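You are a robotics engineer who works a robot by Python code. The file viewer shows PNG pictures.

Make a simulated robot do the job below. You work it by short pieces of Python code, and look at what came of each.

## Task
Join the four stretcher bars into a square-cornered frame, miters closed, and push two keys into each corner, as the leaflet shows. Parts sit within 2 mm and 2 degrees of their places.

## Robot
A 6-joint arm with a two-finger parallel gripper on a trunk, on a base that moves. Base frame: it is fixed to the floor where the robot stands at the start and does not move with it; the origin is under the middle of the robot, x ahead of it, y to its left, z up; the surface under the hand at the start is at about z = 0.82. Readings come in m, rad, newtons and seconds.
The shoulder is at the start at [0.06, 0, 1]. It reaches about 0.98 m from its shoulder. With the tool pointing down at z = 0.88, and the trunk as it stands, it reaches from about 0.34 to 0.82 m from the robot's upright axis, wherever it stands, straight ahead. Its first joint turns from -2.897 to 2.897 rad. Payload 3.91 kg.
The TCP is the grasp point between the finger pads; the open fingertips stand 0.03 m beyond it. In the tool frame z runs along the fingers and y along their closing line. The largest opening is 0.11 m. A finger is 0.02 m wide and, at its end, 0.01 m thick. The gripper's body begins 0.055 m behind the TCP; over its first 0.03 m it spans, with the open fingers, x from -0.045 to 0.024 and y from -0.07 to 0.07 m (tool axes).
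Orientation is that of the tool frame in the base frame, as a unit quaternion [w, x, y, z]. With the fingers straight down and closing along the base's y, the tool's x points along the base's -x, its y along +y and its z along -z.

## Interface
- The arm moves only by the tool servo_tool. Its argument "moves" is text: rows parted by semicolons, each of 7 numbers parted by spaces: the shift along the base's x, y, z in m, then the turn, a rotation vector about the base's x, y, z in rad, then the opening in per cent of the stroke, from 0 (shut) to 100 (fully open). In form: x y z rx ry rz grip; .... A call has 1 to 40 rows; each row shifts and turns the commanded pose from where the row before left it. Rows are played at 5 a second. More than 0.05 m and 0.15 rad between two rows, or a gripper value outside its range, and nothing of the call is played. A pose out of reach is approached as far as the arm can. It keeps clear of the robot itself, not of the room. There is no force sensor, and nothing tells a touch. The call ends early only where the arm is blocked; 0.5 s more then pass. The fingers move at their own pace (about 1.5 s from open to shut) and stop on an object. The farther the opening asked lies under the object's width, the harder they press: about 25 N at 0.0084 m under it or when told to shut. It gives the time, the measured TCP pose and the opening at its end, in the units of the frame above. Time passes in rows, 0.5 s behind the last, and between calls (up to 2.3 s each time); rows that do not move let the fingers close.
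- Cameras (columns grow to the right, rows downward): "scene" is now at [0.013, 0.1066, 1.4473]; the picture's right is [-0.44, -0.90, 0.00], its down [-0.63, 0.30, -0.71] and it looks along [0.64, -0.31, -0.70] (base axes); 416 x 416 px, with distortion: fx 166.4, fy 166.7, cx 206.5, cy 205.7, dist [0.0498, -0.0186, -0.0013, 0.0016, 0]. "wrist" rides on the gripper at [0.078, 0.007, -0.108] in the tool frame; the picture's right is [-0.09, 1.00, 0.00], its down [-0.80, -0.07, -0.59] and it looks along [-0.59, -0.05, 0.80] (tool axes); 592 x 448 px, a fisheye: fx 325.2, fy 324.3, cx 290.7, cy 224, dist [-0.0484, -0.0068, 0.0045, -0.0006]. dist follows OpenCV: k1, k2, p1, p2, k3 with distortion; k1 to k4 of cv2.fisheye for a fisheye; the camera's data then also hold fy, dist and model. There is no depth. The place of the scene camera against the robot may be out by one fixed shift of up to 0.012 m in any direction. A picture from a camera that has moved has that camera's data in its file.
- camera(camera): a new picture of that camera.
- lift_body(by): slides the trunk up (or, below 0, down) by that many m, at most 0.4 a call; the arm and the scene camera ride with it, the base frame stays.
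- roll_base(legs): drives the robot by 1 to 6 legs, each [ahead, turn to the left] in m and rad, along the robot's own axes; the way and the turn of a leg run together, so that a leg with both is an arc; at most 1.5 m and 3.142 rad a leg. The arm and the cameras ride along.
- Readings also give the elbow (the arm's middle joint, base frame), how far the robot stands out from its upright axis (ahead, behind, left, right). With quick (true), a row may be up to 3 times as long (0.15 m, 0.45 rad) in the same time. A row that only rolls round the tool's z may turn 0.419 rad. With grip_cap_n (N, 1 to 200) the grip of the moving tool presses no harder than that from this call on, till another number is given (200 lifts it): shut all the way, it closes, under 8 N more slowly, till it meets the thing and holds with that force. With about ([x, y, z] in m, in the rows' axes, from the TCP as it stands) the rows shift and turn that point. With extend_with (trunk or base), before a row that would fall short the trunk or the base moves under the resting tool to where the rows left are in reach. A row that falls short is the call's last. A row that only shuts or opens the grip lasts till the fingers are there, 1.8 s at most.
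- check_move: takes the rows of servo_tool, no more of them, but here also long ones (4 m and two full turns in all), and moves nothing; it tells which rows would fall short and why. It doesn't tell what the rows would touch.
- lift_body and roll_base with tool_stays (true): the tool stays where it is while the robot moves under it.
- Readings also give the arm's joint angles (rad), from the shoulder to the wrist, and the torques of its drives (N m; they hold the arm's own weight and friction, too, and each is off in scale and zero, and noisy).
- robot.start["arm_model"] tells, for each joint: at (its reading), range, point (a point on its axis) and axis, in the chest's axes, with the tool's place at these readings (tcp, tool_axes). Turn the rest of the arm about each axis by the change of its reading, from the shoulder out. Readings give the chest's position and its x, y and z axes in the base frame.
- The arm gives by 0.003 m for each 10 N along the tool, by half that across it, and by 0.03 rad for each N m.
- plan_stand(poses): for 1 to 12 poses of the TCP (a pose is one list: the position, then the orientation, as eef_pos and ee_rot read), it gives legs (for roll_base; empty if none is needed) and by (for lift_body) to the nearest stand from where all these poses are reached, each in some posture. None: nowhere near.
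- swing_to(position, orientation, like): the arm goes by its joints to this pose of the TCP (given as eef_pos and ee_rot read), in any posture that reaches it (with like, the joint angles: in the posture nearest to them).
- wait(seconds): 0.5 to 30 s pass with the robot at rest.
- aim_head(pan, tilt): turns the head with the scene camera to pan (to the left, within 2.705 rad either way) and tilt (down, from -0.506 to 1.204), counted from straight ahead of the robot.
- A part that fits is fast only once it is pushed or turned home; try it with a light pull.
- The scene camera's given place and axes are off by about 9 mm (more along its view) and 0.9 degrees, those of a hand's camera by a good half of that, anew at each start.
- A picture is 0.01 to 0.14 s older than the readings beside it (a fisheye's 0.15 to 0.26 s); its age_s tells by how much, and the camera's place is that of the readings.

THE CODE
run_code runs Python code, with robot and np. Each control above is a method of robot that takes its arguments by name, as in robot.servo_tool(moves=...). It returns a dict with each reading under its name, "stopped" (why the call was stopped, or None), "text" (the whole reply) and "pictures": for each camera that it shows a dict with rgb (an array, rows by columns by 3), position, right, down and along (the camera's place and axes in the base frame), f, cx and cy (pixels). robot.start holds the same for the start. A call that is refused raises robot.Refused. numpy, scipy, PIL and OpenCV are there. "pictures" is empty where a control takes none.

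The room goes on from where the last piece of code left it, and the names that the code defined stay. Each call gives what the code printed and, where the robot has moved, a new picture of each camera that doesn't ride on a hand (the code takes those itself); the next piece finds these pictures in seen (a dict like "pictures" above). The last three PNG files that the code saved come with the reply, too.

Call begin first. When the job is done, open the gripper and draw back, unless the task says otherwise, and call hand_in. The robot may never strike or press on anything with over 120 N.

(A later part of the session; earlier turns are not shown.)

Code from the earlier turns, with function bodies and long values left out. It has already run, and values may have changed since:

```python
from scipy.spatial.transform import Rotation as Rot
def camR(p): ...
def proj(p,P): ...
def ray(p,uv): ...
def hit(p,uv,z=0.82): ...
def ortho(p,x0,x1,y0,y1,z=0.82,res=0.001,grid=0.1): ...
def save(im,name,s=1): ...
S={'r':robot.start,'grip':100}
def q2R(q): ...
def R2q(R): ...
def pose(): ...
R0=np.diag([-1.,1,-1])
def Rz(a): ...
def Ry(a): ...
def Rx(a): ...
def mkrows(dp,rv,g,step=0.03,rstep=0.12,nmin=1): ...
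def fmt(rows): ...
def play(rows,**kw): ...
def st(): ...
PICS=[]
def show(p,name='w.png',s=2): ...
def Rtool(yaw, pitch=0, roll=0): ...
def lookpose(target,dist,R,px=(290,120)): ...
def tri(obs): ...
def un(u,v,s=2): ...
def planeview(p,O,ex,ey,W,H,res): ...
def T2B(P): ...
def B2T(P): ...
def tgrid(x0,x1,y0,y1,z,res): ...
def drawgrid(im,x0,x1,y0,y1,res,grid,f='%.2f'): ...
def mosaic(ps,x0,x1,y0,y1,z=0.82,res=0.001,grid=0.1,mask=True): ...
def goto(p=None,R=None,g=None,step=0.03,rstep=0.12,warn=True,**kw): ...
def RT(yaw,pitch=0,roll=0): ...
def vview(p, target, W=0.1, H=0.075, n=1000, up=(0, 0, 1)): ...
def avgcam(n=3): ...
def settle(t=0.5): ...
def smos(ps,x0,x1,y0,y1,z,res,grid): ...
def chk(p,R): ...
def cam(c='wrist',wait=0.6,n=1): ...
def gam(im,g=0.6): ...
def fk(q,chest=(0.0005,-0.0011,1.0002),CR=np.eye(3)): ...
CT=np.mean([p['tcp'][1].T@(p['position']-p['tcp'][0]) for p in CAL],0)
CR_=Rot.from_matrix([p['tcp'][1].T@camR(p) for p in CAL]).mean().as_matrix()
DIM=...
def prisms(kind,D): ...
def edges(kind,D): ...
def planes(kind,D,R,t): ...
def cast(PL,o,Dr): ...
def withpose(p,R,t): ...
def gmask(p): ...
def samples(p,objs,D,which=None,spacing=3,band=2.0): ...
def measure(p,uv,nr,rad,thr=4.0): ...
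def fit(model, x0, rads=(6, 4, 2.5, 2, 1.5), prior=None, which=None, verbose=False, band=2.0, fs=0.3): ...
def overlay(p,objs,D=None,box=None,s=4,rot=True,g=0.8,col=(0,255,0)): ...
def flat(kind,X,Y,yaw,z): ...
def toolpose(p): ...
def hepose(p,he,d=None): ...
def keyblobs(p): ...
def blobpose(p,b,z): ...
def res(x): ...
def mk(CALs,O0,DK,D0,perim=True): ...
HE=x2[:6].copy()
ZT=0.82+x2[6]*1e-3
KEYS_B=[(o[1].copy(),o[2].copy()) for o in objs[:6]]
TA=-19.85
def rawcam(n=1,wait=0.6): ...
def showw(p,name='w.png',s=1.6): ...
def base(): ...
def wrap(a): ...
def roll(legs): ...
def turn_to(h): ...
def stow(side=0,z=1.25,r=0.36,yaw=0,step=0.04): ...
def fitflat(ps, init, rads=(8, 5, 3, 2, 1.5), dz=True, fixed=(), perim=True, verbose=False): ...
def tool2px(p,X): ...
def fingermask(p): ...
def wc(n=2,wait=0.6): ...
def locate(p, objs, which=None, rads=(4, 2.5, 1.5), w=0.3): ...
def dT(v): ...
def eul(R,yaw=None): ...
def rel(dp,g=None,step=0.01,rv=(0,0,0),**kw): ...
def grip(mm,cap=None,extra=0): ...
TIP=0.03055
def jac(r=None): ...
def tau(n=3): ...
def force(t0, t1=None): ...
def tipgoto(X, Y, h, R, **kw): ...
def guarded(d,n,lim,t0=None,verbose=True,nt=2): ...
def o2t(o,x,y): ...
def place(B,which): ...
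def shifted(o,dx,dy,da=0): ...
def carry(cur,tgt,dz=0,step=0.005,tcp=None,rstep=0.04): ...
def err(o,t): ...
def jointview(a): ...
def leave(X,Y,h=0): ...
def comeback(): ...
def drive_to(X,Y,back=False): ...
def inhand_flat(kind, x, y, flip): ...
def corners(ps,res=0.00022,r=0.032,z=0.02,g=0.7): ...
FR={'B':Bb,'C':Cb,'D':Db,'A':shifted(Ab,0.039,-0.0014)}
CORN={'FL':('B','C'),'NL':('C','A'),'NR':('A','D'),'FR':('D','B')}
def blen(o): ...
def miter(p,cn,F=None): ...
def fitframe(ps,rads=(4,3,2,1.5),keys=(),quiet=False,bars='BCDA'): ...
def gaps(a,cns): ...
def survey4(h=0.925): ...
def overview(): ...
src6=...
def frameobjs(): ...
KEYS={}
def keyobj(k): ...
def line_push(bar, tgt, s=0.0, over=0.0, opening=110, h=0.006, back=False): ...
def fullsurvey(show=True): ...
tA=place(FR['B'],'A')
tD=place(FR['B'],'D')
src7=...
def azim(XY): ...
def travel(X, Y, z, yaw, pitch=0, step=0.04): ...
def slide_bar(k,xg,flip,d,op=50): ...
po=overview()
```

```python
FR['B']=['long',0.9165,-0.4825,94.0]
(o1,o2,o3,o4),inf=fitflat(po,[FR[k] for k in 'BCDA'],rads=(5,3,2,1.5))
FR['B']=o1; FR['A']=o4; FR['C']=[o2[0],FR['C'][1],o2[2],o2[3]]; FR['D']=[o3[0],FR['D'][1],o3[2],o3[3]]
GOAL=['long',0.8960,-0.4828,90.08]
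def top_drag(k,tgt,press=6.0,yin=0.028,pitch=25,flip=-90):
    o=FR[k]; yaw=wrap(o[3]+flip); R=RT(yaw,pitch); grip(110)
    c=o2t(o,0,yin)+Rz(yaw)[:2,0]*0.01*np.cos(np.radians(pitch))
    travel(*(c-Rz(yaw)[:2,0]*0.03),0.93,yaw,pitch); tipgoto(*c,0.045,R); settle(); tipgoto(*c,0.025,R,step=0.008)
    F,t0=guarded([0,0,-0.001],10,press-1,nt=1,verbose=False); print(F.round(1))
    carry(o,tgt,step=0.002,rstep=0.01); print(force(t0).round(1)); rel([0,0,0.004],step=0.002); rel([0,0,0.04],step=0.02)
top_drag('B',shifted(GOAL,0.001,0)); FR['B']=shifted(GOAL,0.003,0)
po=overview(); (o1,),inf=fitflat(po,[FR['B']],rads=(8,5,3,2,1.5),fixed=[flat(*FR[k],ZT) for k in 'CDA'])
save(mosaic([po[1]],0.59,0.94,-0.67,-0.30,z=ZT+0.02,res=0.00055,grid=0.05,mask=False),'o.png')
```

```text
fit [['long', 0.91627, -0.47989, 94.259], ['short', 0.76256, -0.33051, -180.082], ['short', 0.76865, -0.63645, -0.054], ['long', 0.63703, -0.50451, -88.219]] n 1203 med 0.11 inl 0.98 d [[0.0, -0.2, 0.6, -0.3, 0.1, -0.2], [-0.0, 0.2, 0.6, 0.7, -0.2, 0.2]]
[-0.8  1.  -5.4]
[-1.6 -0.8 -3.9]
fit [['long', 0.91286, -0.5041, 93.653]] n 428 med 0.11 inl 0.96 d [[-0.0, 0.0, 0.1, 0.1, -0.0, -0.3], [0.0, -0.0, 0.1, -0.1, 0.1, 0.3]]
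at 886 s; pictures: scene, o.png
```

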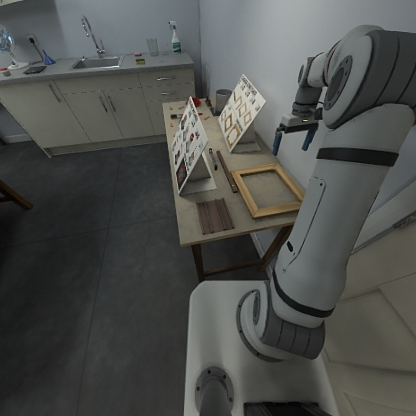

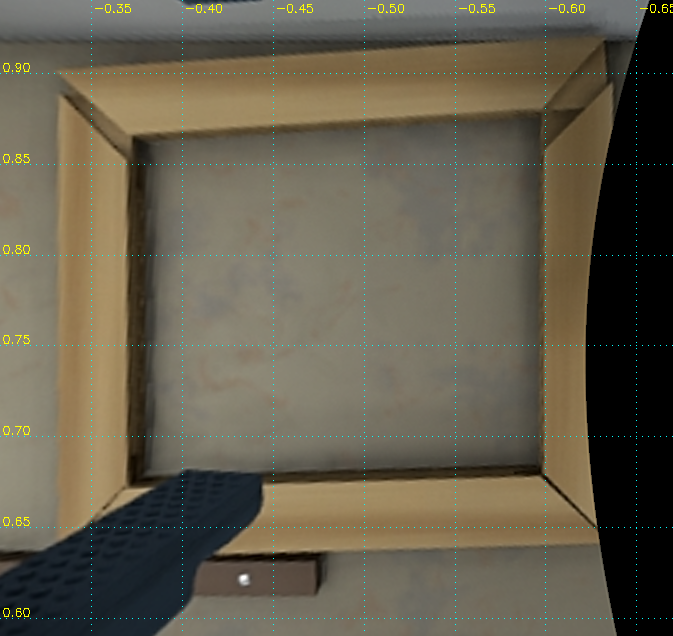

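```python
FR['B']=['long',0.9112,-0.4803,93.65]; FR['C'][1]=0.7626
(o1,),inf=fitflat(po,[FR['B']],rads=(3,2,1.5),fixed=[flat(*FR[k],ZT) for k in 'CDA']); FR['B']=o1
top_drag('B',shifted(GOAL,0.0,0),press=13); FR['B']=shifted(GOAL,0.003,0)
po=overview()
save(mosaic([po[1]],0.59,0.94,-0.67,-0.30,z=ZT+0.02,res=0.00055,grid=0.05,mask=False),'o.png')
```

```text
fit [['long', 0.91147, -0.48121, 93.651]] n 438 med 0.10 inl 1.00 d [[0.0, -0.0, 0.2, 0.1, -0.1, -0.4], [-0.0, 0.0, 0.4, -0.0, 0.0, 0.4]]
[-2.  -0.8 -9. ]
[-3.4  1.4 -9.2]
at 914 s; pictures: scene, o.png
```

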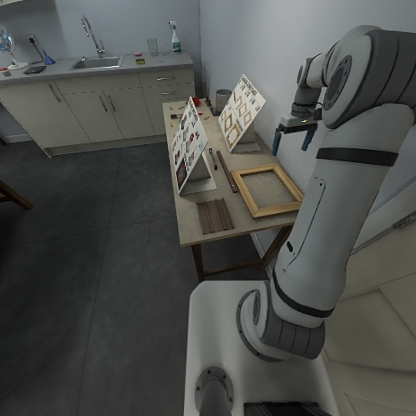

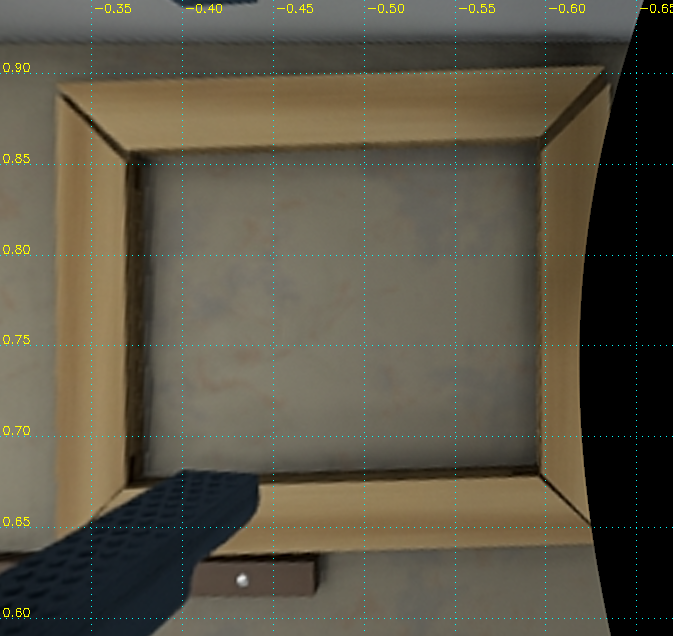

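```python
FR['B']=['long',0.899,-0.4815,91.9]
(o1,),inf=fitflat(po,[FR['B']],rads=(3,2,1.5),fixed=[flat(*FR[k],ZT) for k in 'CDA']); FR['B']=o1
GOAL=['long',0.8955,-0.4820,90.08]
def hook_B(tgt,over=0.0):
    cur=FR['B']; yaw=wrap(tgt[3]-90); R=RT(yaw,30); grip(110); u=Rz(tgt[3])[:2,1]; h=0.015; off=(0.02-h)*np.tan(np.radians(30))+0.00866
    yo=min(((Rz(-tgt[3])[:2,:2]@(o2t(cur,d,0)-np.array(tgt[1:3])))[1]) for d in(-.065,.065)); yo=min(yo,0)
    c=o2t(tgt,0,yo-0.002-off); assert c[0]+0.00866<0.9255,c
    travel(*(c+u*0.04),0.93,yaw,30); tipgoto(*(c+u*0.004),0.04,R); settle(); tipgoto(*c,0.026,R,step=0.008)
    a=wc(); (pt,Rt),inf=locate(a,frameobjs(),which=range(4)); tip=B2T(pt+Rt[:,2]*TIP); t0=tau(1)
    rel([*(c-tip[:2]),0],rv=(0,0,np.radians(wrap(yaw-eul(Rt)[2])))); rel([0,0,ZT+h+0.005-tip[2]],step=0.003); F=force(t0,tau(1)); print(inf['n'],F.round(1)); assert np.linalg.norm(F)<3
    rel([*(u*(-yo+0.002+over)),0],step=0.0007); print(force(t0,tau(1)).round(1))
    rel([*(-u*0.002),0.001]); rel([0,0,0.015],step=0.005); rel([*(u*0.03),0.04],step=0.02)
hook_B(GOAL); FR['B']=GOAL
po=overview(); inf=fitframe(po,rads=(4,3,2,1.5))
save(mosaic([po[1]],0.59,0.94,-0.67,-0.30,z=ZT+0.02,res=0.00055,grid=0.05,mask=False),'o.png')
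```

```text
fit [['long', 0.89937, -0.48232, 91.853]] n 439 med 0.11 inl 1.00 d [[0.0, 0.1, -0.2, 0.3, -0.0, -0.2], [-0.0, -0.1, 0.0, -0.3, 0.1, 0.2]]
877 [-0.3 -0.3  0.2]
[-0.7  0.1 -0.4]
n 1164 med 0.12 inl 0.98 B [ 0.8964 -0.4816 90.6973] {'C': [4.82, -0.54, -0.7], 'D': [-2.0, -0.31, -0.72], 'A': [19.73, -5.08, 1.08]} gaps {'FL': 2.87, 'NR': 0.0, 'FR': 2.28} ax {'B': [0.6, 0.2], 'C': [-0.1], 'D': [0.4], 'A': []}
at 935 s; pictures: scene, o.png
```

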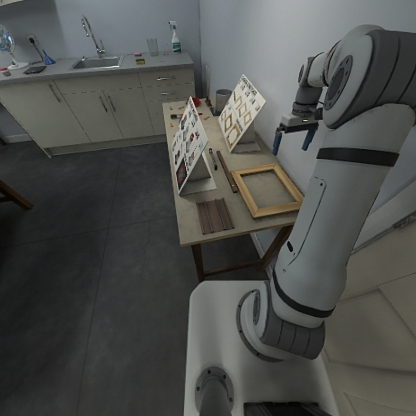

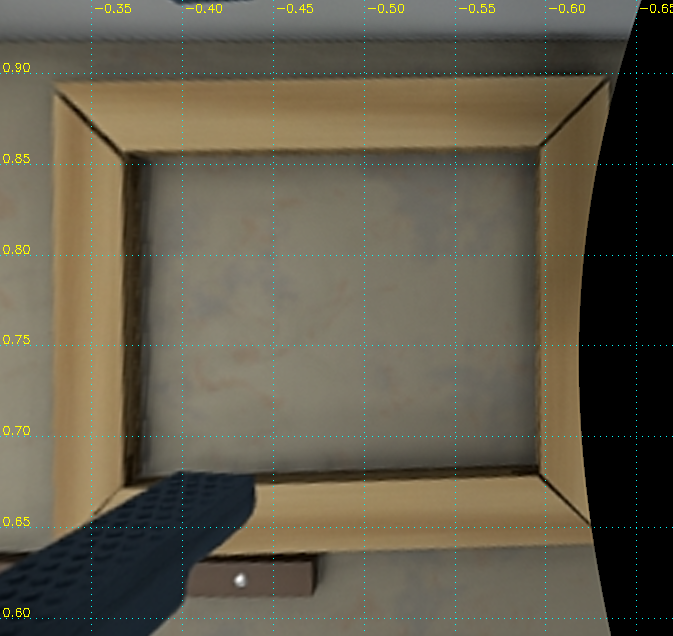

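```python
FR['A']=['long',0.6376,-0.4835,-88.22]
GOAL=['long',0.8952,-0.4816,90.08]
hook_B(GOAL,over=0.0014); FR['B']=GOAL
def slide_to(k,xg,flip,tgt,op=50):
    o=FR[k]; g=o2t(o,xg,0.019); yaw=wrap(o[3]+flip); grip(op)
    travel(*g,0.92,yaw); R=RT(yaw); settle(); tipgoto(*g,0.028,R,step=0.015); a=wc(); (pt,Rt),inf=locate(a,frameobjs(),which=range(4))
    rel([*(g-B2T(pt)[:2]),ZT+0.006+TIP-pt[2]],rv=(0,0,np.radians(wrap(yaw-eul(Rt)[2]))),step=0.008); t0=tau(2)
    w=grip(0,cap=10,extra=2)
    for i in range(4):
        rel([0,0,-0.0004]); F=force(t0,tau(1))
        if F[2]<-0.8: break
    carry(o,tgt,step=0.002,tcp=T2B([*g,0]),rstep=0.01); print(k,w,F.round(1),force(t0,tau(1)).round(1))
    grip(op-4,cap=200); rel([0,0,0.05],step=0.02); FR[k]=list(tgt)
slide_to('C',0.0,180,shifted(place(GOAL,'C'),-0.0007,0.0002))
slide_to('A',0.020,180,shifted(place(GOAL,'A'),-0.0012,0),op=48)
ps,inf=fullsurvey()
```

```text
790 [-0.6 -0.3  0.7]
[-0.2  0.1 -0.1]
C 0.0375 [ 0.3  0.3 -1.2] [ 0.4 -0.2 -0.7]
A 0.0378 [ 0.   0.7 -3.3] [-0.1 -1.2  0.9]
n 3308 med 0.09 inl 0.98 B [ 0.8943 -0.482  89.8904] {'C': [0.9, 0.57, 0.1], 'D': [1.28, -2.1, 0.12], 'A': [-0.34, -1.5, 0.43]} gaps {'FL': 0.17, 'NL': 0.26, 'NR': 3.04, 'FR': 0.13} ax {'B': [0.4, -0.3], 'C': [0.2, -0.0], 'D': [-0.1, 0.0], 'A': [-0.1, 0.2]}
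at 991 s; pictures: scene, o.png
```

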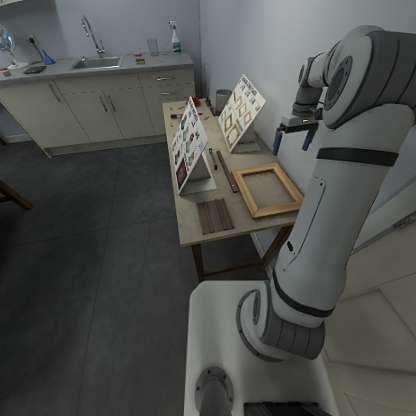

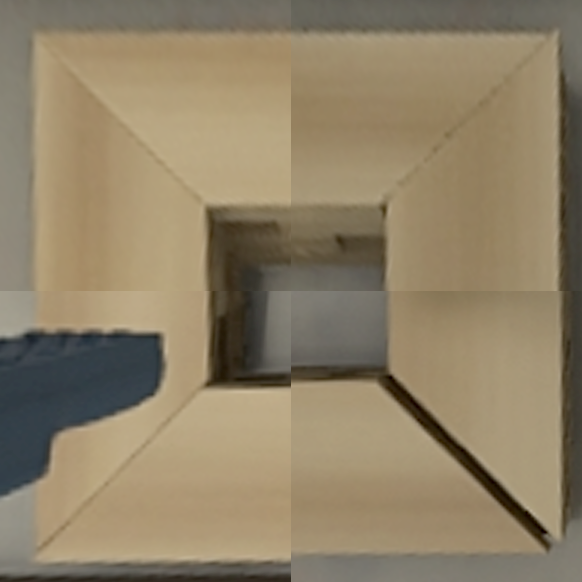

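```python
slide_to('D',0.0,0,shifted(place(FR['B'],'D'),-0.0002,-0.0001))
slide_to('A',0.020,180,shifted(place(FR['B'],'A'),0.0,0,-0.1),op=48); FR['C']=place(FR['B'],'C')
ps,inf=fullsurvey()
```

```text
D 0.038 [ 0.4  0.3 -1.2] [ 0.3  0.7 -1.2]
A 0.0378 [ 0.2  0.1 -1.4] [-0.1  0.6 -1. ]
n 3215 med 0.09 inl 0.98 B [ 0.8944 -0.4818 89.8803] {'C': [0.94, 0.39, 0.05], 'D': [0.12, -0.79, 0.04], 'A': [0.3, -1.25, 0.04]} gaps {'FL': 0.17, 'NL': 0.16, 'NR': 1.26, 'FR': 0.1} ax {'B': [0.4, -0.4], 'C': [0.1, -0.0], 'D': [-0.0, 0.0], 'A': [-0.0, 0.0]}
at 1036 s; pictures: scene, o.png
```

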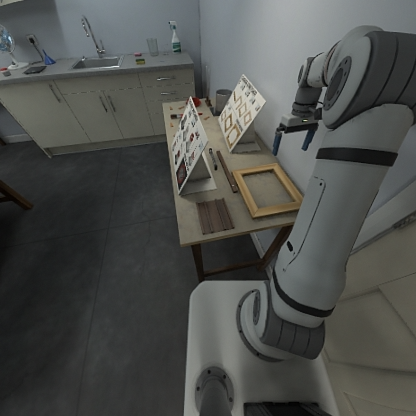

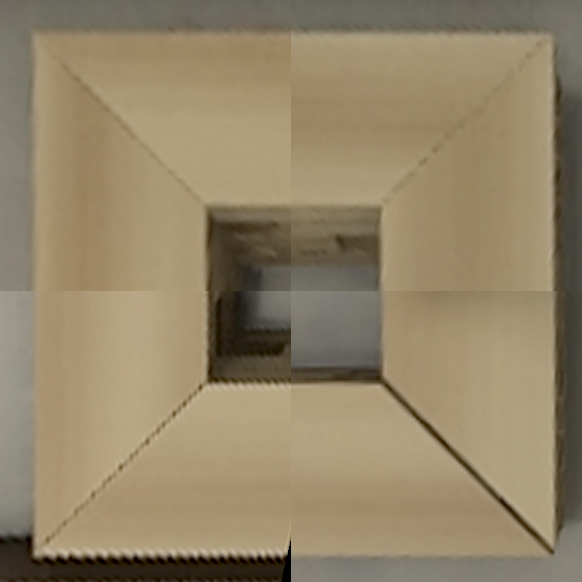

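```python
src6=src6.replace("grip(opening); goto(T2B([*st_,0.93]),R,step=0.04)","grip(opening); travel(*st_,0.93,wrap(yaw))").replace("KEYS={}\n","").replace("for d in(-.065,.065))\n    st_","for d in(-opening/2e3-.01,opening/2e3+.01))\n    st_"); exec(src6)
tA=place(FR['B'],'A'); tD=place(FR['B'],'D')
line_push('A',tA,s=0.019,over=-0.0003,opening=14); FR['A']=shifted(tA,-0.0003,0)
line_push('D',tD,s=-0.04,over=-0.0005); FR['D']=shifted(tD,0,-0.0004)
ps,inf=fullsurvey()
```

```text
push A from -3.1 da -0.29 n 333 F [ 0.7  0.1 -0.4]
push D from -2.92 da 0.26 n 209 F [-0.6  0.6 -0.3]
n 3378 med 0.09 inl 0.97 B [ 0.8941 -0.4815 89.9282] {'C': [0.84, 0.39, -0.01], 'D': [0.03, -0.43, -0.19], 'A': [0.16, -0.71, 0.15]} gaps {'FL': 0.17, 'NL': 0.19, 'NR': 0.34, 'FR': 0.16} ax {'B': [0.4, -0.4], 'C': [0.3, -0.1], 'D': [-0.0, 0.1], 'A': [0.1, -0.1]}
at 1078 s; pictures: scene, o.png
```

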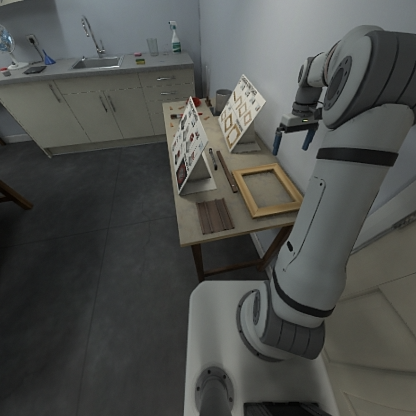

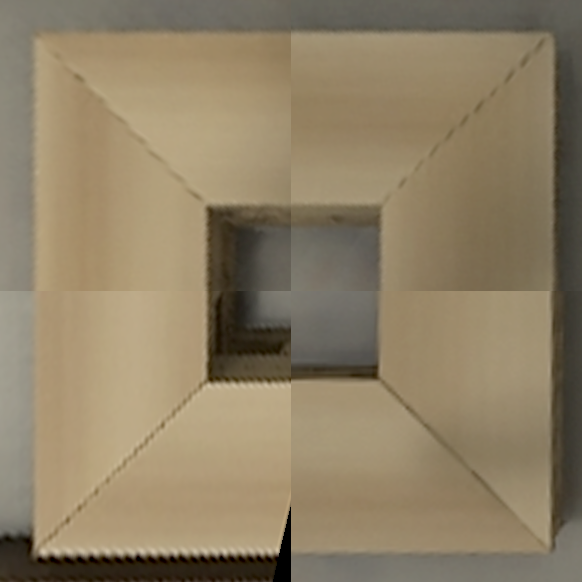

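```python
DIM.update(z1=0.00483,z2=0.00978,z2b=0.01011,z3=0.01506,H=0.01989)
_pr=prisms
def prisms(kind,D):
    P=_pr(kind,D)
    if kind=='key': return P
    l2,l3=P[1][0],P[2][0]; mid=np.array([l2[0],l3[1],l3[2],l2[3]])
    return [P[0],P[1],(mid,D['z2'],D['z2b']),(l3,D['z2b'],D['z3']),P[3]]
src8=r'''
KA_=np.degrees(np.arctan((DIM['kb']-DIM['kt'])/2/DIM['kl']))
def findkeys(p):
    out=[]
    for b in keyblobs(p):
        c,a,sd=blobpose(p,b,ZT+0.004)
        if 0.0125<sd[0]<0.018 and sd[1]<0.0065: q=c[:2]-0.0238*Rz(a)[:2,0]; out.append(['key',float(q[0]),float(q[1]),float(a)])
    return out
def fitkey(p,k,rads=(6,4,2.5,1.5),fixed=(),z=0.0):
    # key lying flat; the picture's height is solved too
    def model(x): return [hepose(p,HE,np.array([0,0,x[3],0,0,0]))],[flat('key',k[1]+x[0]*1e-3,k[2]+x[1]*1e-3,k[3]+x[2],ZT+z)]+list(fixed),DIM
    x,inf=fit(model,np.zeros(4),rads=rads,prior=lambda x:x*[.02,.02,.02,1.0],which=[0])
    inf['dz']=x[3]; inf['ps'],inf['objs'],_=model(x)
    return ['key',float(k[1]+x[0]*1e-3),float(k[2]+x[1]*1e-3),float(k[3]+x[2])],inf
def inhand(p,K,w=(1,1,4,1.5,0.3,0.3),rads=(3,2,1.5)):
    # K=(R,t) of the key in the tool frame; solves shifts (mm) in key axes and turns (deg) about the butt
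    pt,Rt=p['tp']; q=hepose(p,HE)
    def Kx(x): return K[0]@Rot.from_rotvec(np.radians(x[3:])).as_matrix(),K[1]+K[0]@x[:3]*1e-3
    def model(x): R,t=Kx(x); return [q],[('key',Rt@R,Rt@t+pt)],DIM
    x,inf=fit(model,np.zeros(6),rads=rads,prior=lambda x:x*np.array(w)); inf['x']=x; inf['ps'],inf['objs'],_=model(x)
    return Kx(x),inf
def touch(t0=None,lim=1.3,n=16,step=0.0005):
    t0=tau(3) if t0 is None else t0
    for i in range(n):
        rel([0,0,-step]); F=force(t0,tau(1))
        if F[2]<-lim:
            F=force(t0,tau(2))
            if F[2]<-lim*0.8: return F
    raise RuntimeError('no touch')
def pick_key(k,side,op=34,hover=0.05):
    # side +1: the key's left edge lies flush on the left pad
    global KH,KREF
    def aim(k): yaw=wrap(k[3]-side*KA_); return np.array(k[1:3])+0.0008*Rz(yaw)[:2,0],yaw
    g,yaw=aim(k); grip(op,cap=200); tipgoto(*g,hover,RT(yaw),step=0.02); a=wc()
    c=[q for q in findkeys(a) if np.hypot(q[1]-k[1],q[2]-k[2])<0.012]
    k,inf=fitkey(a,c[0] if c else k); print('key',np.round(k[1:],4),inf['n'],round(inf['inl'],2)); assert inf['inl']>0.85 and inf['n']>30
    g,yaw=aim(k); tipgoto(*g,0.007,RT(yaw),step=0.012)
    for it in range(2):
        a=wc(); k,inf=fitkey(a,k,rads=(5,3,2,1.5)); assert inf['inl']>0.85 and inf['n']>30
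        g,yaw=aim(k); pt,Rt=a['tp']; d=g-B2T(pt+Rt[:,2]*TIP)[:2]; e=eul(Rt); h=pt[2]+inf['dz']*1e-3-TIP-ZT
        rv=np.radians([-e[0]*.5,-e[1]*.5,wrap(yaw-e[2])]); print('adj',(d*1e3).round(2),round(h*1e3,2),np.degrees(rv).round(2))
        rel([*d,(0.0025-h) if it==1 else 0],rv=rv)
    F=touch(); w=grip(0,cap=15,extra=3); a=wc(3); k,inf=fitkey(a,k,rads=(4,2.5,1.5))
    pt,Rt=a['tp']; _,Rk,tk=inf['objs'][0]; pt=pt+[0,0,inf['dz']*1e-3]; K=(Rt.T@Rk,Rt.T@(tk-pt))
    print('touch',F.round(1),'width',w,'butt in tool',(K[1]*1e3).round(2),'yaw',round(wrap(k[3]-eul(Rt)[2]),2))
    KREF,i0=inhand(a,K); rel([0,0,0.004],step=0.002); rel([0,0,0.025],step=0.01); b=wc(3); KH,i1=inhand(b,KREF)
    print('ref',i0['x'].round(2),'after lift',i1['x'].round(2),i1['n'],round(i1['inl'],2),b['open'])
    return a,b,i1
'''
exec(src8)
KL=[['key',*B2T(t)[:2].tolist(),float(np.degrees(np.arctan2(R[1,0],R[0,0]))-TA)] for R,t in KEYS_B]
for k in KL: print(np.round(k[1:],4))
leave(-0.1,0.25)
travel(0.37,0.24,0.98,KL[2][3]-7); a=wc(); print([np.round(k[1:],4) for k in findkeys(a)]); showw(a,s=1.2)
```

```text
[ 0.3926  0.526  97.7031]
[ 0.4523  0.5239 30.9436]
[ 0.3724  0.246  94.0005]
[ 0.6222  0.2931 38.1763]
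[  0.3746   0.1253 -35.9502]
[  0.4795   0.0717 -22.9118]
at [-0.096  0.246  0.828]
[array([ 0.372 ,  0.2452, 94.1056]), array([ 0.6191,  0.292 , 37.1642])]
at 1114 s; pictures: scene, w.png
```

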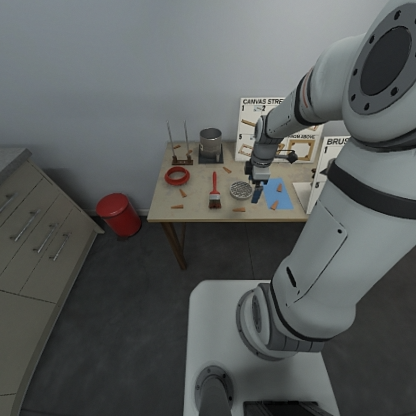

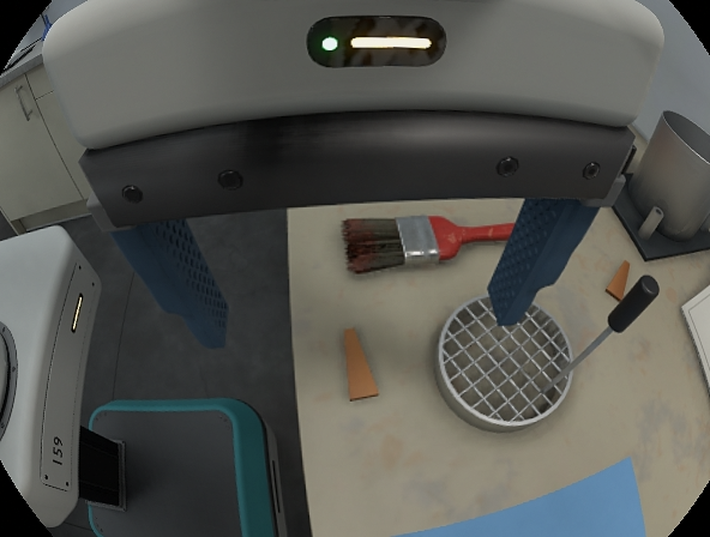

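```python
a,b,i1=pick_key(KL[2],+1)
save(np.hstack([overlay(hepose(a,HE),[('key',a['tp'][1]@KREF[0],a['tp'][1]@KREF[1]+a['tp'][0])],box=(210,330,140,295),s=4.5),overlay(i1['ps'][0],i1['objs'],box=(210,330,140,295),s=4.5)]),'o.png')
```

```text
key [ 0.3731  0.2475 93.7831] 74 1.0
adj [-0.11 -0.75] 6.29 [ 0.01  0.13 -0.23]
Traceback (most recent call last):
  File "code80", line 2, in <module>
    a,b,i1=pick_key(KL[2],+1)
           ~~~~~~~~^^^^^^^^^^
AssertionError
at 1120 s; pictures: scene
```

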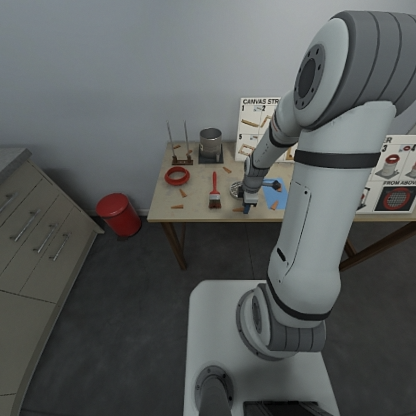

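```python
a=PICS[-1]; k,inf=fitkey(a,['key',0.3731,0.2475,93.78],rads=(5,3,2,1.5)); print(k,inf['n'],inf['inl'],inf['med'],inf['dz'])
a0=PICS[-2]; k0,inf0=fitkey(a0,['key',0.3731,0.2475,93.78],rads=(5,3,2,1.5)); print(k0,inf0['n'],inf0['inl'],inf0['med'],inf0['dz'])
save(np.hstack([overlay(i['ps'][0],i['objs'],box=(200,340,130,295),s=4.5) for i in(inf0,inf)]),'o.png')
```

```text
['key', 0.372835222127864, 0.2482241484126516, 93.95038424423015] 90 1.0 0.13621184591407864 -0.6314342962375885
['key', 0.3730573704861605, 0.2469512467733271, 93.92857311130395] 92 1.0 0.06800624065573932 -0.04737258506439973
at 1120 s; pictures: o.png
```

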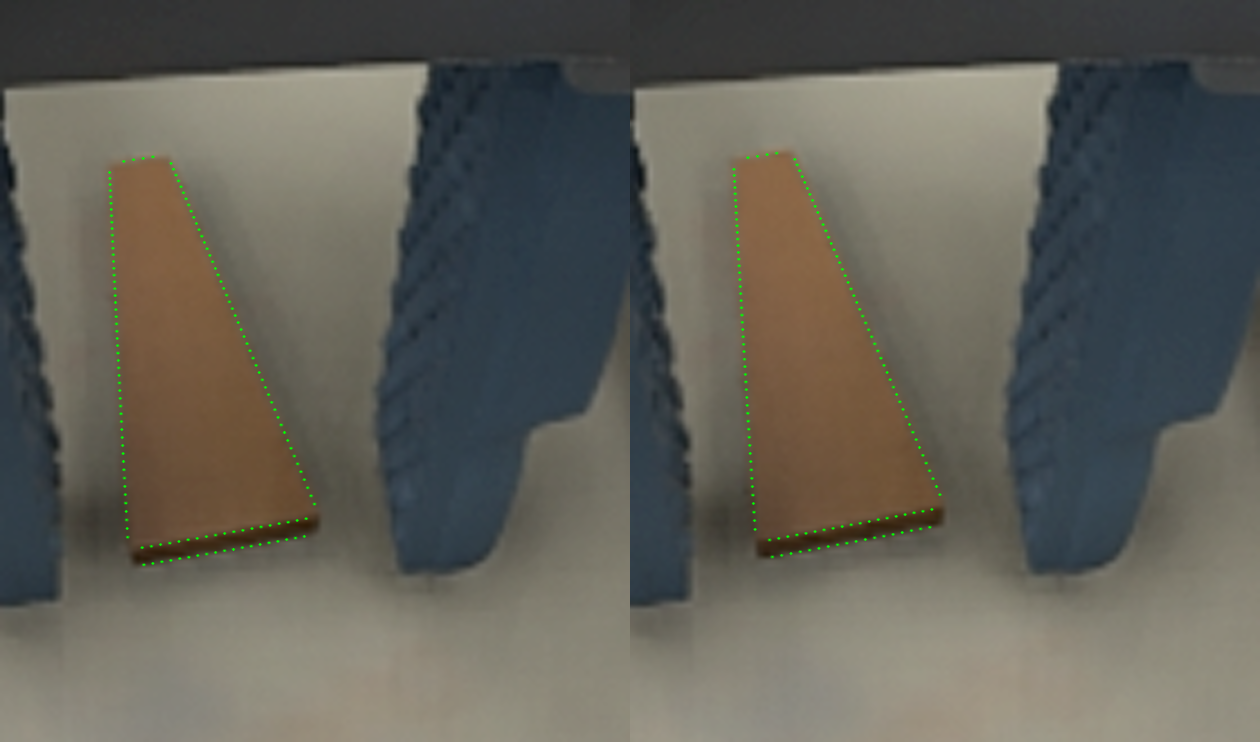

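```python
_fitkey=fitkey
def fitkey(p,k,rads=(6,4,2.5,1.5),fixed=(),z=0.0):
    best=None
    for d in (0,0.0013,-0.0013):
        q=o2t(k,d,0); r=_fitkey(p,['key',q[0],q[1],k[3]],rads,fixed,z); sc=r[1]['inl']-r[1]['med']
        if best is None or sc>best[0]: best=(sc,r)
        if r[1]['inl']>0.97 and r[1]['med']<0.12: break
    return best[1]
a,b,i1=pick_key(k,+1,hover=0.02)
def showhand(a,i1): save(np.hstack([overlay(hepose(a,HE),[('key',a['tp'][1]@KREF[0],a['tp'][1]@KREF[1]+a['tp'][0])],box=(210,330,140,295),s=3.5),overlay(i1['ps'][0],i1['objs'],box=(210,330,140,295),s=3.5)]),'o.png')
showhand(a,i1)
```

```text
key [ 0.3733  0.2474 93.9453] 86 1.0
adj [ 0.44 -0.74] 6.14 [ 0.01 -0.12 -0.17]
adj [-0.69  0.09] 5.62 [-0.04 -0.17  0.34]
touch [ 0.3  0.  -2.7] width 0.0197 butt in tool [ 0.08  0.13 30.78] yaw 5.58
ref [-0.    0.    0.   -0.01 -0.09  0.02] after lift [ 0.   -0.13  0.    0.01 -0.01  0.17] 42 1.0 0.0197
at 1138 s; pictures: scene, o.png
```

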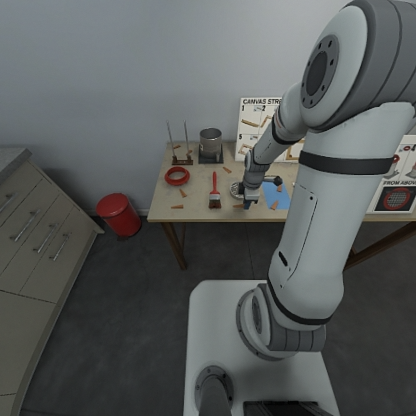

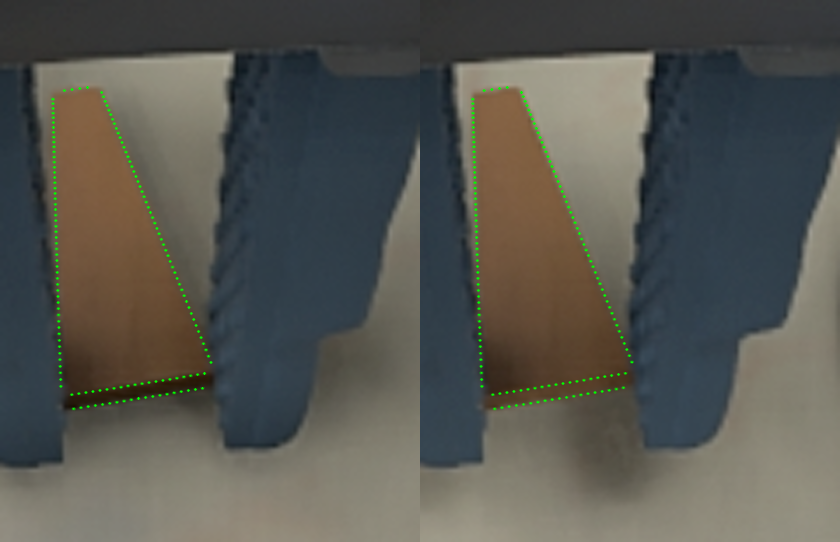

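```python
src9=r'''
def slotgeo(cn,step):
    # inner corner point, u (push direction), v (away from the guide bar), slot bar, guide bar, upper?
    ka,kb=CORN[cn]; P,Q=(ka,kb) if (FR[ka][0]=='long')==(step==4) else (kb,ka)
    p,q=FR[P],FR[Q]; W=DIM['W']; yp=Rz(p[3])[:2,1]; yq=Rz(q[3])[:2,1]
    c=np.linalg.solve(np.array([yp,yq]),[yp@np.array(p[1:3])+W,yq@np.array(q[1:3])+W])
    u=Rz(q[3])[:2,0]; u=u if u@yp<0 else -u; up=(P==ka); side=1 if u[0]*yq[1]-u[1]*yq[0]<0 else -1
    wall=o2t(p,(1 if up else -1)*(blen(p)/2-W-DIM['sin']),W)
    return dict(c=c,u=u,v=yq,P=P,Q=Q,up=up,side=side,zb=0.01038 if up else 0.00543,ang=np.degrees(np.arctan2(u[1],u[0])),mouth=(wall-c)@yq)
def keystate(G,R,t):
    # near tip corner (depth, distance from guide), angle of the near edge, bottom heights at tip and butt
    s=G['side']; X=B2T(np.array([(DIM['kl'],s*DIM['kt']/2,0),(0,s*DIM['kb']/2,0),(DIM['kl'],0,0),(0,0,0),(DIM['kl'],-s*DIM['kt']/2,0),(0,-s*DIM['kb']/2,0)])@R.T+t)
    uv=(X[:,:2]-G['c'])@np.array([G['u'],G['v']]).T; e=uv[0]-uv[1]
    return dict(d=uv[0,0],v=uv[0,1],al=np.degrees(np.arctan2(-e[1],e[0])),zt=X[2,2]-ZT,zb=X[3,2]-ZT,tip=X[0],uv=uv)
def ks(s): return 'd %.2f v %.2f al %.2f ztip %.2f zbutt %.2f'%(s['d']*1e3,s['v']*1e3,s['al'],s['zt']*1e3,s['zb']*1e3)
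def held_state(G,refit=True,n=2):
    global KH
    a=wc(n); ii=None
    if refit: KH,ii=inhand(a,KH,w=(1,1,6,3,0.3,0.3))
    pt,Rt=a['tp']; ob=frameobjs(); (pt,Rt),inf=locate(a,ob+[('key',Rt@KH[0],Rt@KH[1]+pt)],which=range(4),rads=(4,2.5,1.5,1.2))
    s=keystate(G,Rt@KH[0],Rt@KH[1]+pt); s.update(a=a,inf=inf,ii=ii,pt=pt,Rt=Rt); return s
def steer(G,s,d=None,v=None,al=None,dz=0.0,step=0.004):
    da=0 if al is None else G['side']*(al-s['al']); tip=s['tip'][:2]; tg=tip+(0 if d is None else (d-s['d'])*G['u'])+(0 if v is None else (v-s['v'])*G['v'])
    p=B2T(s['pt'])[:2]; q=Rz(da)[:2,:2]@(p-tip)+tg; rel([*(q-p),dz],rv=(0,0,np.radians(da)),step=step)
def hover_key(G,al=17.5,d=-0.004,v=0.004,h=0.028):
    kyaw=G['ang']+G['side']*(al+KA_); tip=G['c']+d*G['u']+v*G['v']; butt=tip-Rz(kyaw)[:2,:2]@np.array([DIM['kl'],G['side']*DIM['kt']/2])
    Rk=R0@KH[0]; rel_=np.degrees(np.arctan2(Rk[1,0],Rk[0,0])); yaw=wrap(kyaw-rel_); R=RT(yaw); p=T2B([*butt,ZT+h])-R@KH[1]
    pT=B2T(p); travel(min(pT[0],0.79),pT[1],1.0,yaw); goto(p+[0,0,0.02],R,step=0.025); settle(); goto(p,R,step=0.01)
def showstate(s,name='o.png',box=(170,400,150,300),sc=4):
    a=s['a']; q=withpose(a,s['Rt']@Rot.from_rotvec(HE[3:]*1e-3).as_matrix()@CR_,s['pt']+s['Rt']@(CT+HE[:3]*1e-3))
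    save(overlay(q,frameobjs()+[('key',s['Rt']@KH[0],s['Rt']@KH[1]+s['pt'])],box=box,s=sc),name)
'''
exec(src9)
for cn in CORN:
    for stp in(4,5): G=slotgeo(cn,stp); print(cn,stp,G['P'],G['Q'],'up',G['up'],'side',G['side'],'ang %.1f mouth %.2f'%(G['ang'],G['mouth']*1e3))
comeback()
G=slotgeo('NR',4); hover_key(G); s=held_state(G); print(ks(s),s['ii']['x'].round(2),s['inf']['n'],s['inf']['inl'],s['inf']['d'].round(1),s['inf']['sd'].round(2))
showstate(s,box=(0,592,0,300),sc=2)
```

```text
FL 4 B C up True side 1 ang -0.1 mouth 13.24
FL 5 C B up False side -1 ang 89.9 mouth 14.49
NL 4 A C up False side -1 ang 179.9 mouth 13.32
NL 5 C A up True side 1 ang 90.1 mouth 13.80
NR 4 A D up True side 1 ang 179.7 mouth 13.71
NR 5 D A up False side -1 ang -89.9 mouth 14.22
FR 4 B D up False side -1 ang -0.3 mouth 14.37
FR 5 D B up True side 1 ang -90.1 mouth 13.49
at [ 0.519 -1.027 78.578]
d -4.02 v 4.83 al 17.41 ztip 26.91 zbutt 26.54 [ 0.06  0.03  0.    0.   -0.02 -0.23] 545 0.9944954128440368 [ 0.2  0.5  0.4 -3.  -1.   1. ] [0.11 0.07 0.1  0.6  0.95 0.52]
at 1180 s; pictures: scene, o.png
```

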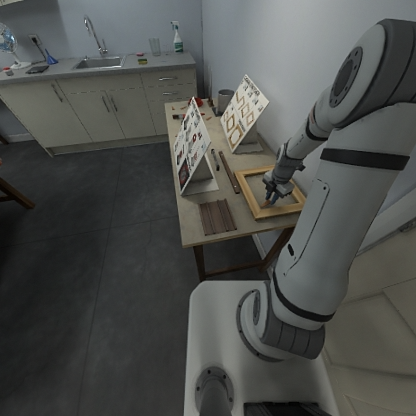

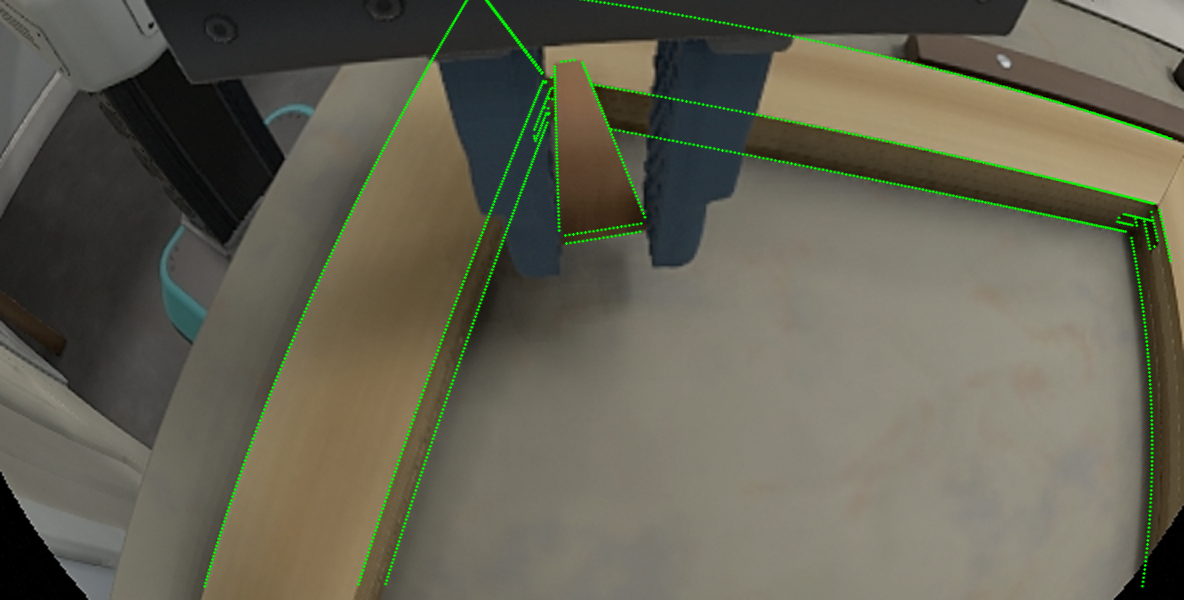

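```python
def set_height(G,zt,tol=0.00022,n=5,**kw):
    for i in range(n):
        s=held_state(G,refit=False); e=zt-s['zt']
        if abs(e)<tol: return s
        steer(G,s,dz=e*(1 if i<2 else 0.7),**kw)
    return held_state(G,refit=False)
def ref_touch(G):
    s=held_state(G); steer(G,s,d=-0.004,v=0.004,al=17.5,dz=0.003-s['zb'],step=0.006); s=held_state(G,refit=False); print('low',ks(s))
    if s['zb']>0.002: steer(G,s,dz=0.0015-s['zb'])
    F=touch(); s=held_state(G,n=3); print('touch',F.round(1),ks(s),s['ii']['x'].round(2),'tool z',round((s['pt'][2]-ZT)*1e3,2),eul(s['Rt']).round(2)); return s
s0=ref_touch(G)
steer(G,s0,dz=G['zb']); s=held_state(G); print(ks(s),s['ii']['x'].round(2),eul(s['Rt']).round(2),s['inf']['sd'].round(2))
showstate(s,box=(200,380,170,300),sc=6)
```

```text
low d -3.83 v 3.89 al 17.42 ztip 2.79 zbutt 2.45
touch [ 0.2  0.7 -3.6] d -3.80 v 4.21 al 17.25 ztip 0.18 zbutt -0.07 [ 0.08  0.09  0.   -0.    0.08 -0.16] tool z 30.71 [   0.01    0.02 -161.61]
d -3.61 v 4.02 al 17.19 ztip 9.24 zbutt 8.95 [-0.06  0.02 -0.   -0.    0.01 -0.08] [   0.     -0.02 -161.59] [0.16 0.06 0.12 0.7  1.01 0.67]
at 1192 s; pictures: scene, o.png
```

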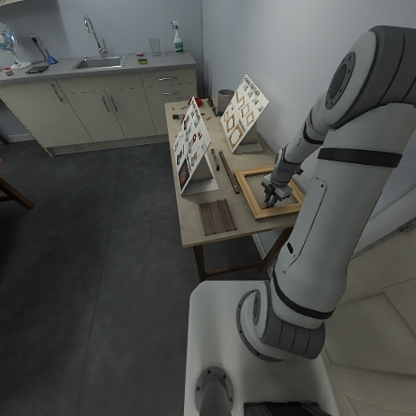

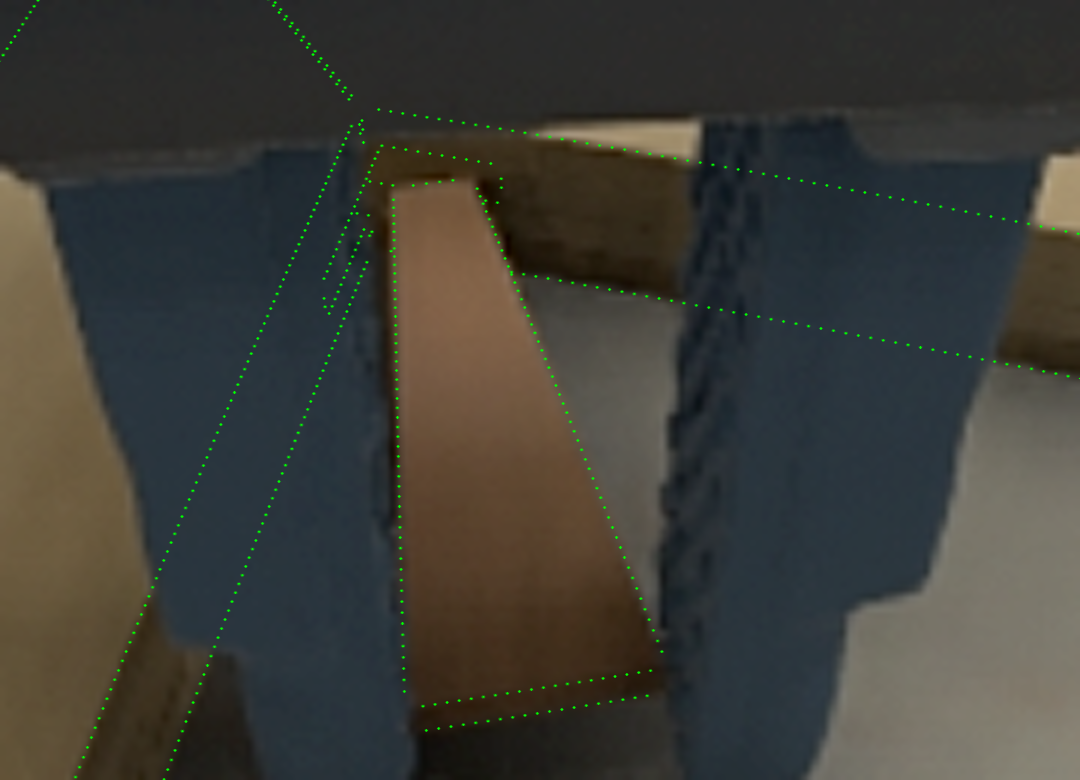

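```python
def feed(G,zt,al=17.5,vend=0.0007):
    dend=min(0.0125,(G['mouth']-0.0005-vend-DIM['kt']*np.cos(np.radians(al+KA_)))/np.tan(np.radians(al+2*KA_))+DIM['kt']*np.sin(np.radians(al+KA_)))
    vv=lambda d: vend+(dend-d)*0.21
    s=held_state(G,refit=False); steer(G,s,d=-0.0016,v=vv(-0.0016),al=al,dz=zt-s['zt'])
    s=set_height(G,zt); print('start',ks(s),'dend %.1f'%(dend*1e3)); t0=tau(3); lag=0
    for i in range(14):
        d0=s['d']; d=min(dend,d0+(0.0025 if d0<0 else 0.002)); e=zt-s['zt']
        steer(G,s,d=d,v=vv(d),dz=e*0.6 if abs(e)>0.0002 else 0,step=0.001); s=held_state(G,refit=False); F=force(t0,np.array(s['a']['tau'])[[0,1,3,4,5,6]])
        print(ks(s),'F',F.round(1),'inl %.2f'%s['inf']['inl']); lag=max(0,lag*0.7+(d-s['d']))
        if lag>0.0014 or F[:2]@G['u']>1.2: print('BLOCKED?'); return s,False
        if s['d']>dend-0.0005: break
    s=held_state(G); print('end',ks(s),s['ii']['x'].round(2)); return s,True
s,ok=feed(G,G['zb']+s0['zb']); showstate(s,box=(200,380,170,300),sc=5)
```

```text
start d -2.61 v 3.14 al 17.79 ztip 10.41 zbutt 10.31 dend 12.3
d -1.17 v 2.83 al 17.87 ztip 10.55 zbutt 10.59 F [-0.   0.1  0. ] inl 1.00
d 1.50 v 2.75 al 17.87 ztip 10.08 zbutt 10.13 F [ 0.   0.1 -0.3] inl 1.00
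d 2.40 v 3.25 al 17.96 ztip 10.43 zbutt 10.63 F [ 0.2 -0.1 -0.4] inl 0.99
BLOCKED?
at 1202 s; pictures: scene, o.png
```

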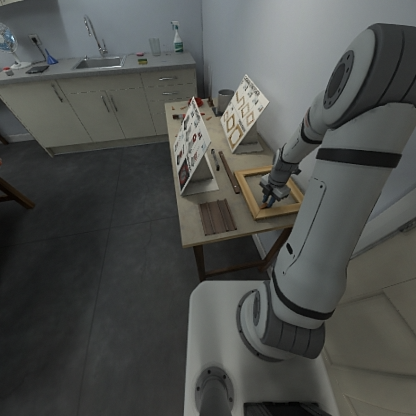

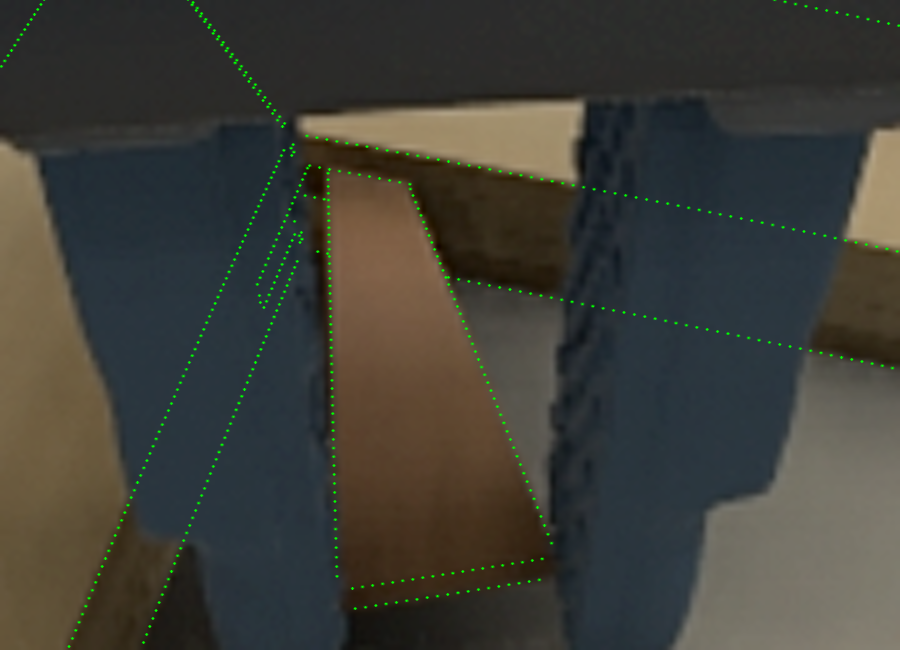

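```python
def feed(G,zt,al=17.5,vend=0.0007,start=True):
    dend=min(0.0125,(G['mouth']-0.0005-vend-DIM['kt']*np.cos(np.radians(al+KA_)))/np.tan(np.radians(al+2*KA_))+DIM['kt']*np.sin(np.radians(al+KA_)))
    vv=lambda d: vend+(dend-d)*0.21
    s=held_state(G,refit=False)
    if start:
        steer(G,s,d=-0.0018,v=vv(-0.0018),al=al,dz=zt-s['zt']); s=set_height(G,zt)
    print('start',ks(s),'dend %.1f'%(dend*1e3)); t0=tau(3); dc=s['d']; log=[]
    for i in range(14):
        stp=min(0.002,dend-max(s['d'],(dc+s['d'])/2)); dc+=stp; e=zt-s['zt']; ev=vv(s['d'])-s['v']
        rel([*(G['u']*stp+G['v']*(ev*0.5-stp*0.21)),e*0.5 if abs(e)>0.00015 else 0],step=0.001)
        s=held_state(G,refit=False); F=force(t0,np.array(s['a']['tau'])[[0,1,3,4,5,6]])
        log.append('(%.1f %.1f z%.2f F%.1f)'%(s['d']*1e3,s['v']*1e3,s['zt']*1e3,F[:2]@G['u']))
        if dc-s['d']>0.0022 or F[:2]@G['u']>1.2 or s['inf']['inl']<0.9: print(' '.join(log),'BLOCKED?',s['inf']['inl']); return s,False
        if s['d']>dend-0.0007: break
    s=held_state(G); print(' '.join(log)); print('end',ks(s),s['ii']['x'].round(2),'inl %.2f'%s['inf']['inl']); return s,True
s,ok=feed(G,G['zb']+s0['zb'],start=False); showstate(s,box=(200,380,150,300),sc=4)
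```

```text
start d 2.40 v 3.24 al 17.96 ztip 10.43 zbutt 10.62 dend 12.3
(4.6 1.9 z10.35 F-0.3) (4.9 2.3 z10.25 F0.1) (6.0 1.9 z10.24 F0.2) BLOCKED? 0.8775100401606426
at 1209 s; pictures: scene, o.png
```

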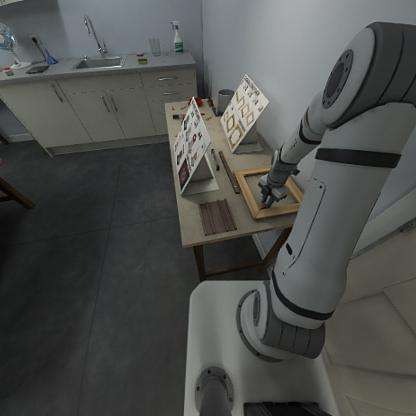

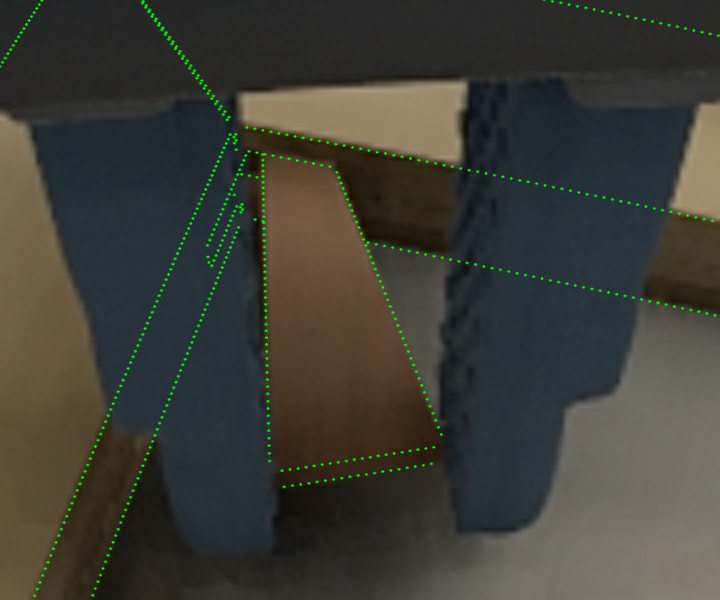

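```python
def relfit(a,bars,extra=()):
    # like fitframe but leaves FR alone; gives each bar's shift since FR
    F0={k:list(v) for k,v in FR.items()}; inf=fitframe([a],rads=(6,4,2.5,1.5),keys=list(extra),quiet=True,bars=bars); F1={k:list(v) for k,v in FR.items()}; FR.update(F0)
    print({k:err(F1[k],F0[k]).tolist() for k in bars},'inl %.2f'%inf['inl'],inf['d'].round(1)); return F1,inf
a=wc(3); pt,Rt=a['tp']; F1,inf=relfit(a,'A',[('key',Rt@KH[0],Rt@KH[1]+pt)])
K2,ii=inhand(a,KH,w=(1,1,6,3,0.3,0.3)); print(ii['x'].round(2),ii['inl'])
t1=tau(8); print(t1)
save(gam(a['rgb'][100:300,20:420][::-1,::-1],0.55),'o.png',3)
```

```text
{'A': [-0.0, -4.05, -1.11]} inl 1.00 [[ 0.4  1.2  0.2  0.1 -0.   0.1]]
[-0.15 -0.05 -0.   -0.    1.89 -0.44] 0.875
[  0.075  -19.275   -5.7613  -0.025   -0.1425   0.0588]
at 1213 s; pictures: scene, o.png
```

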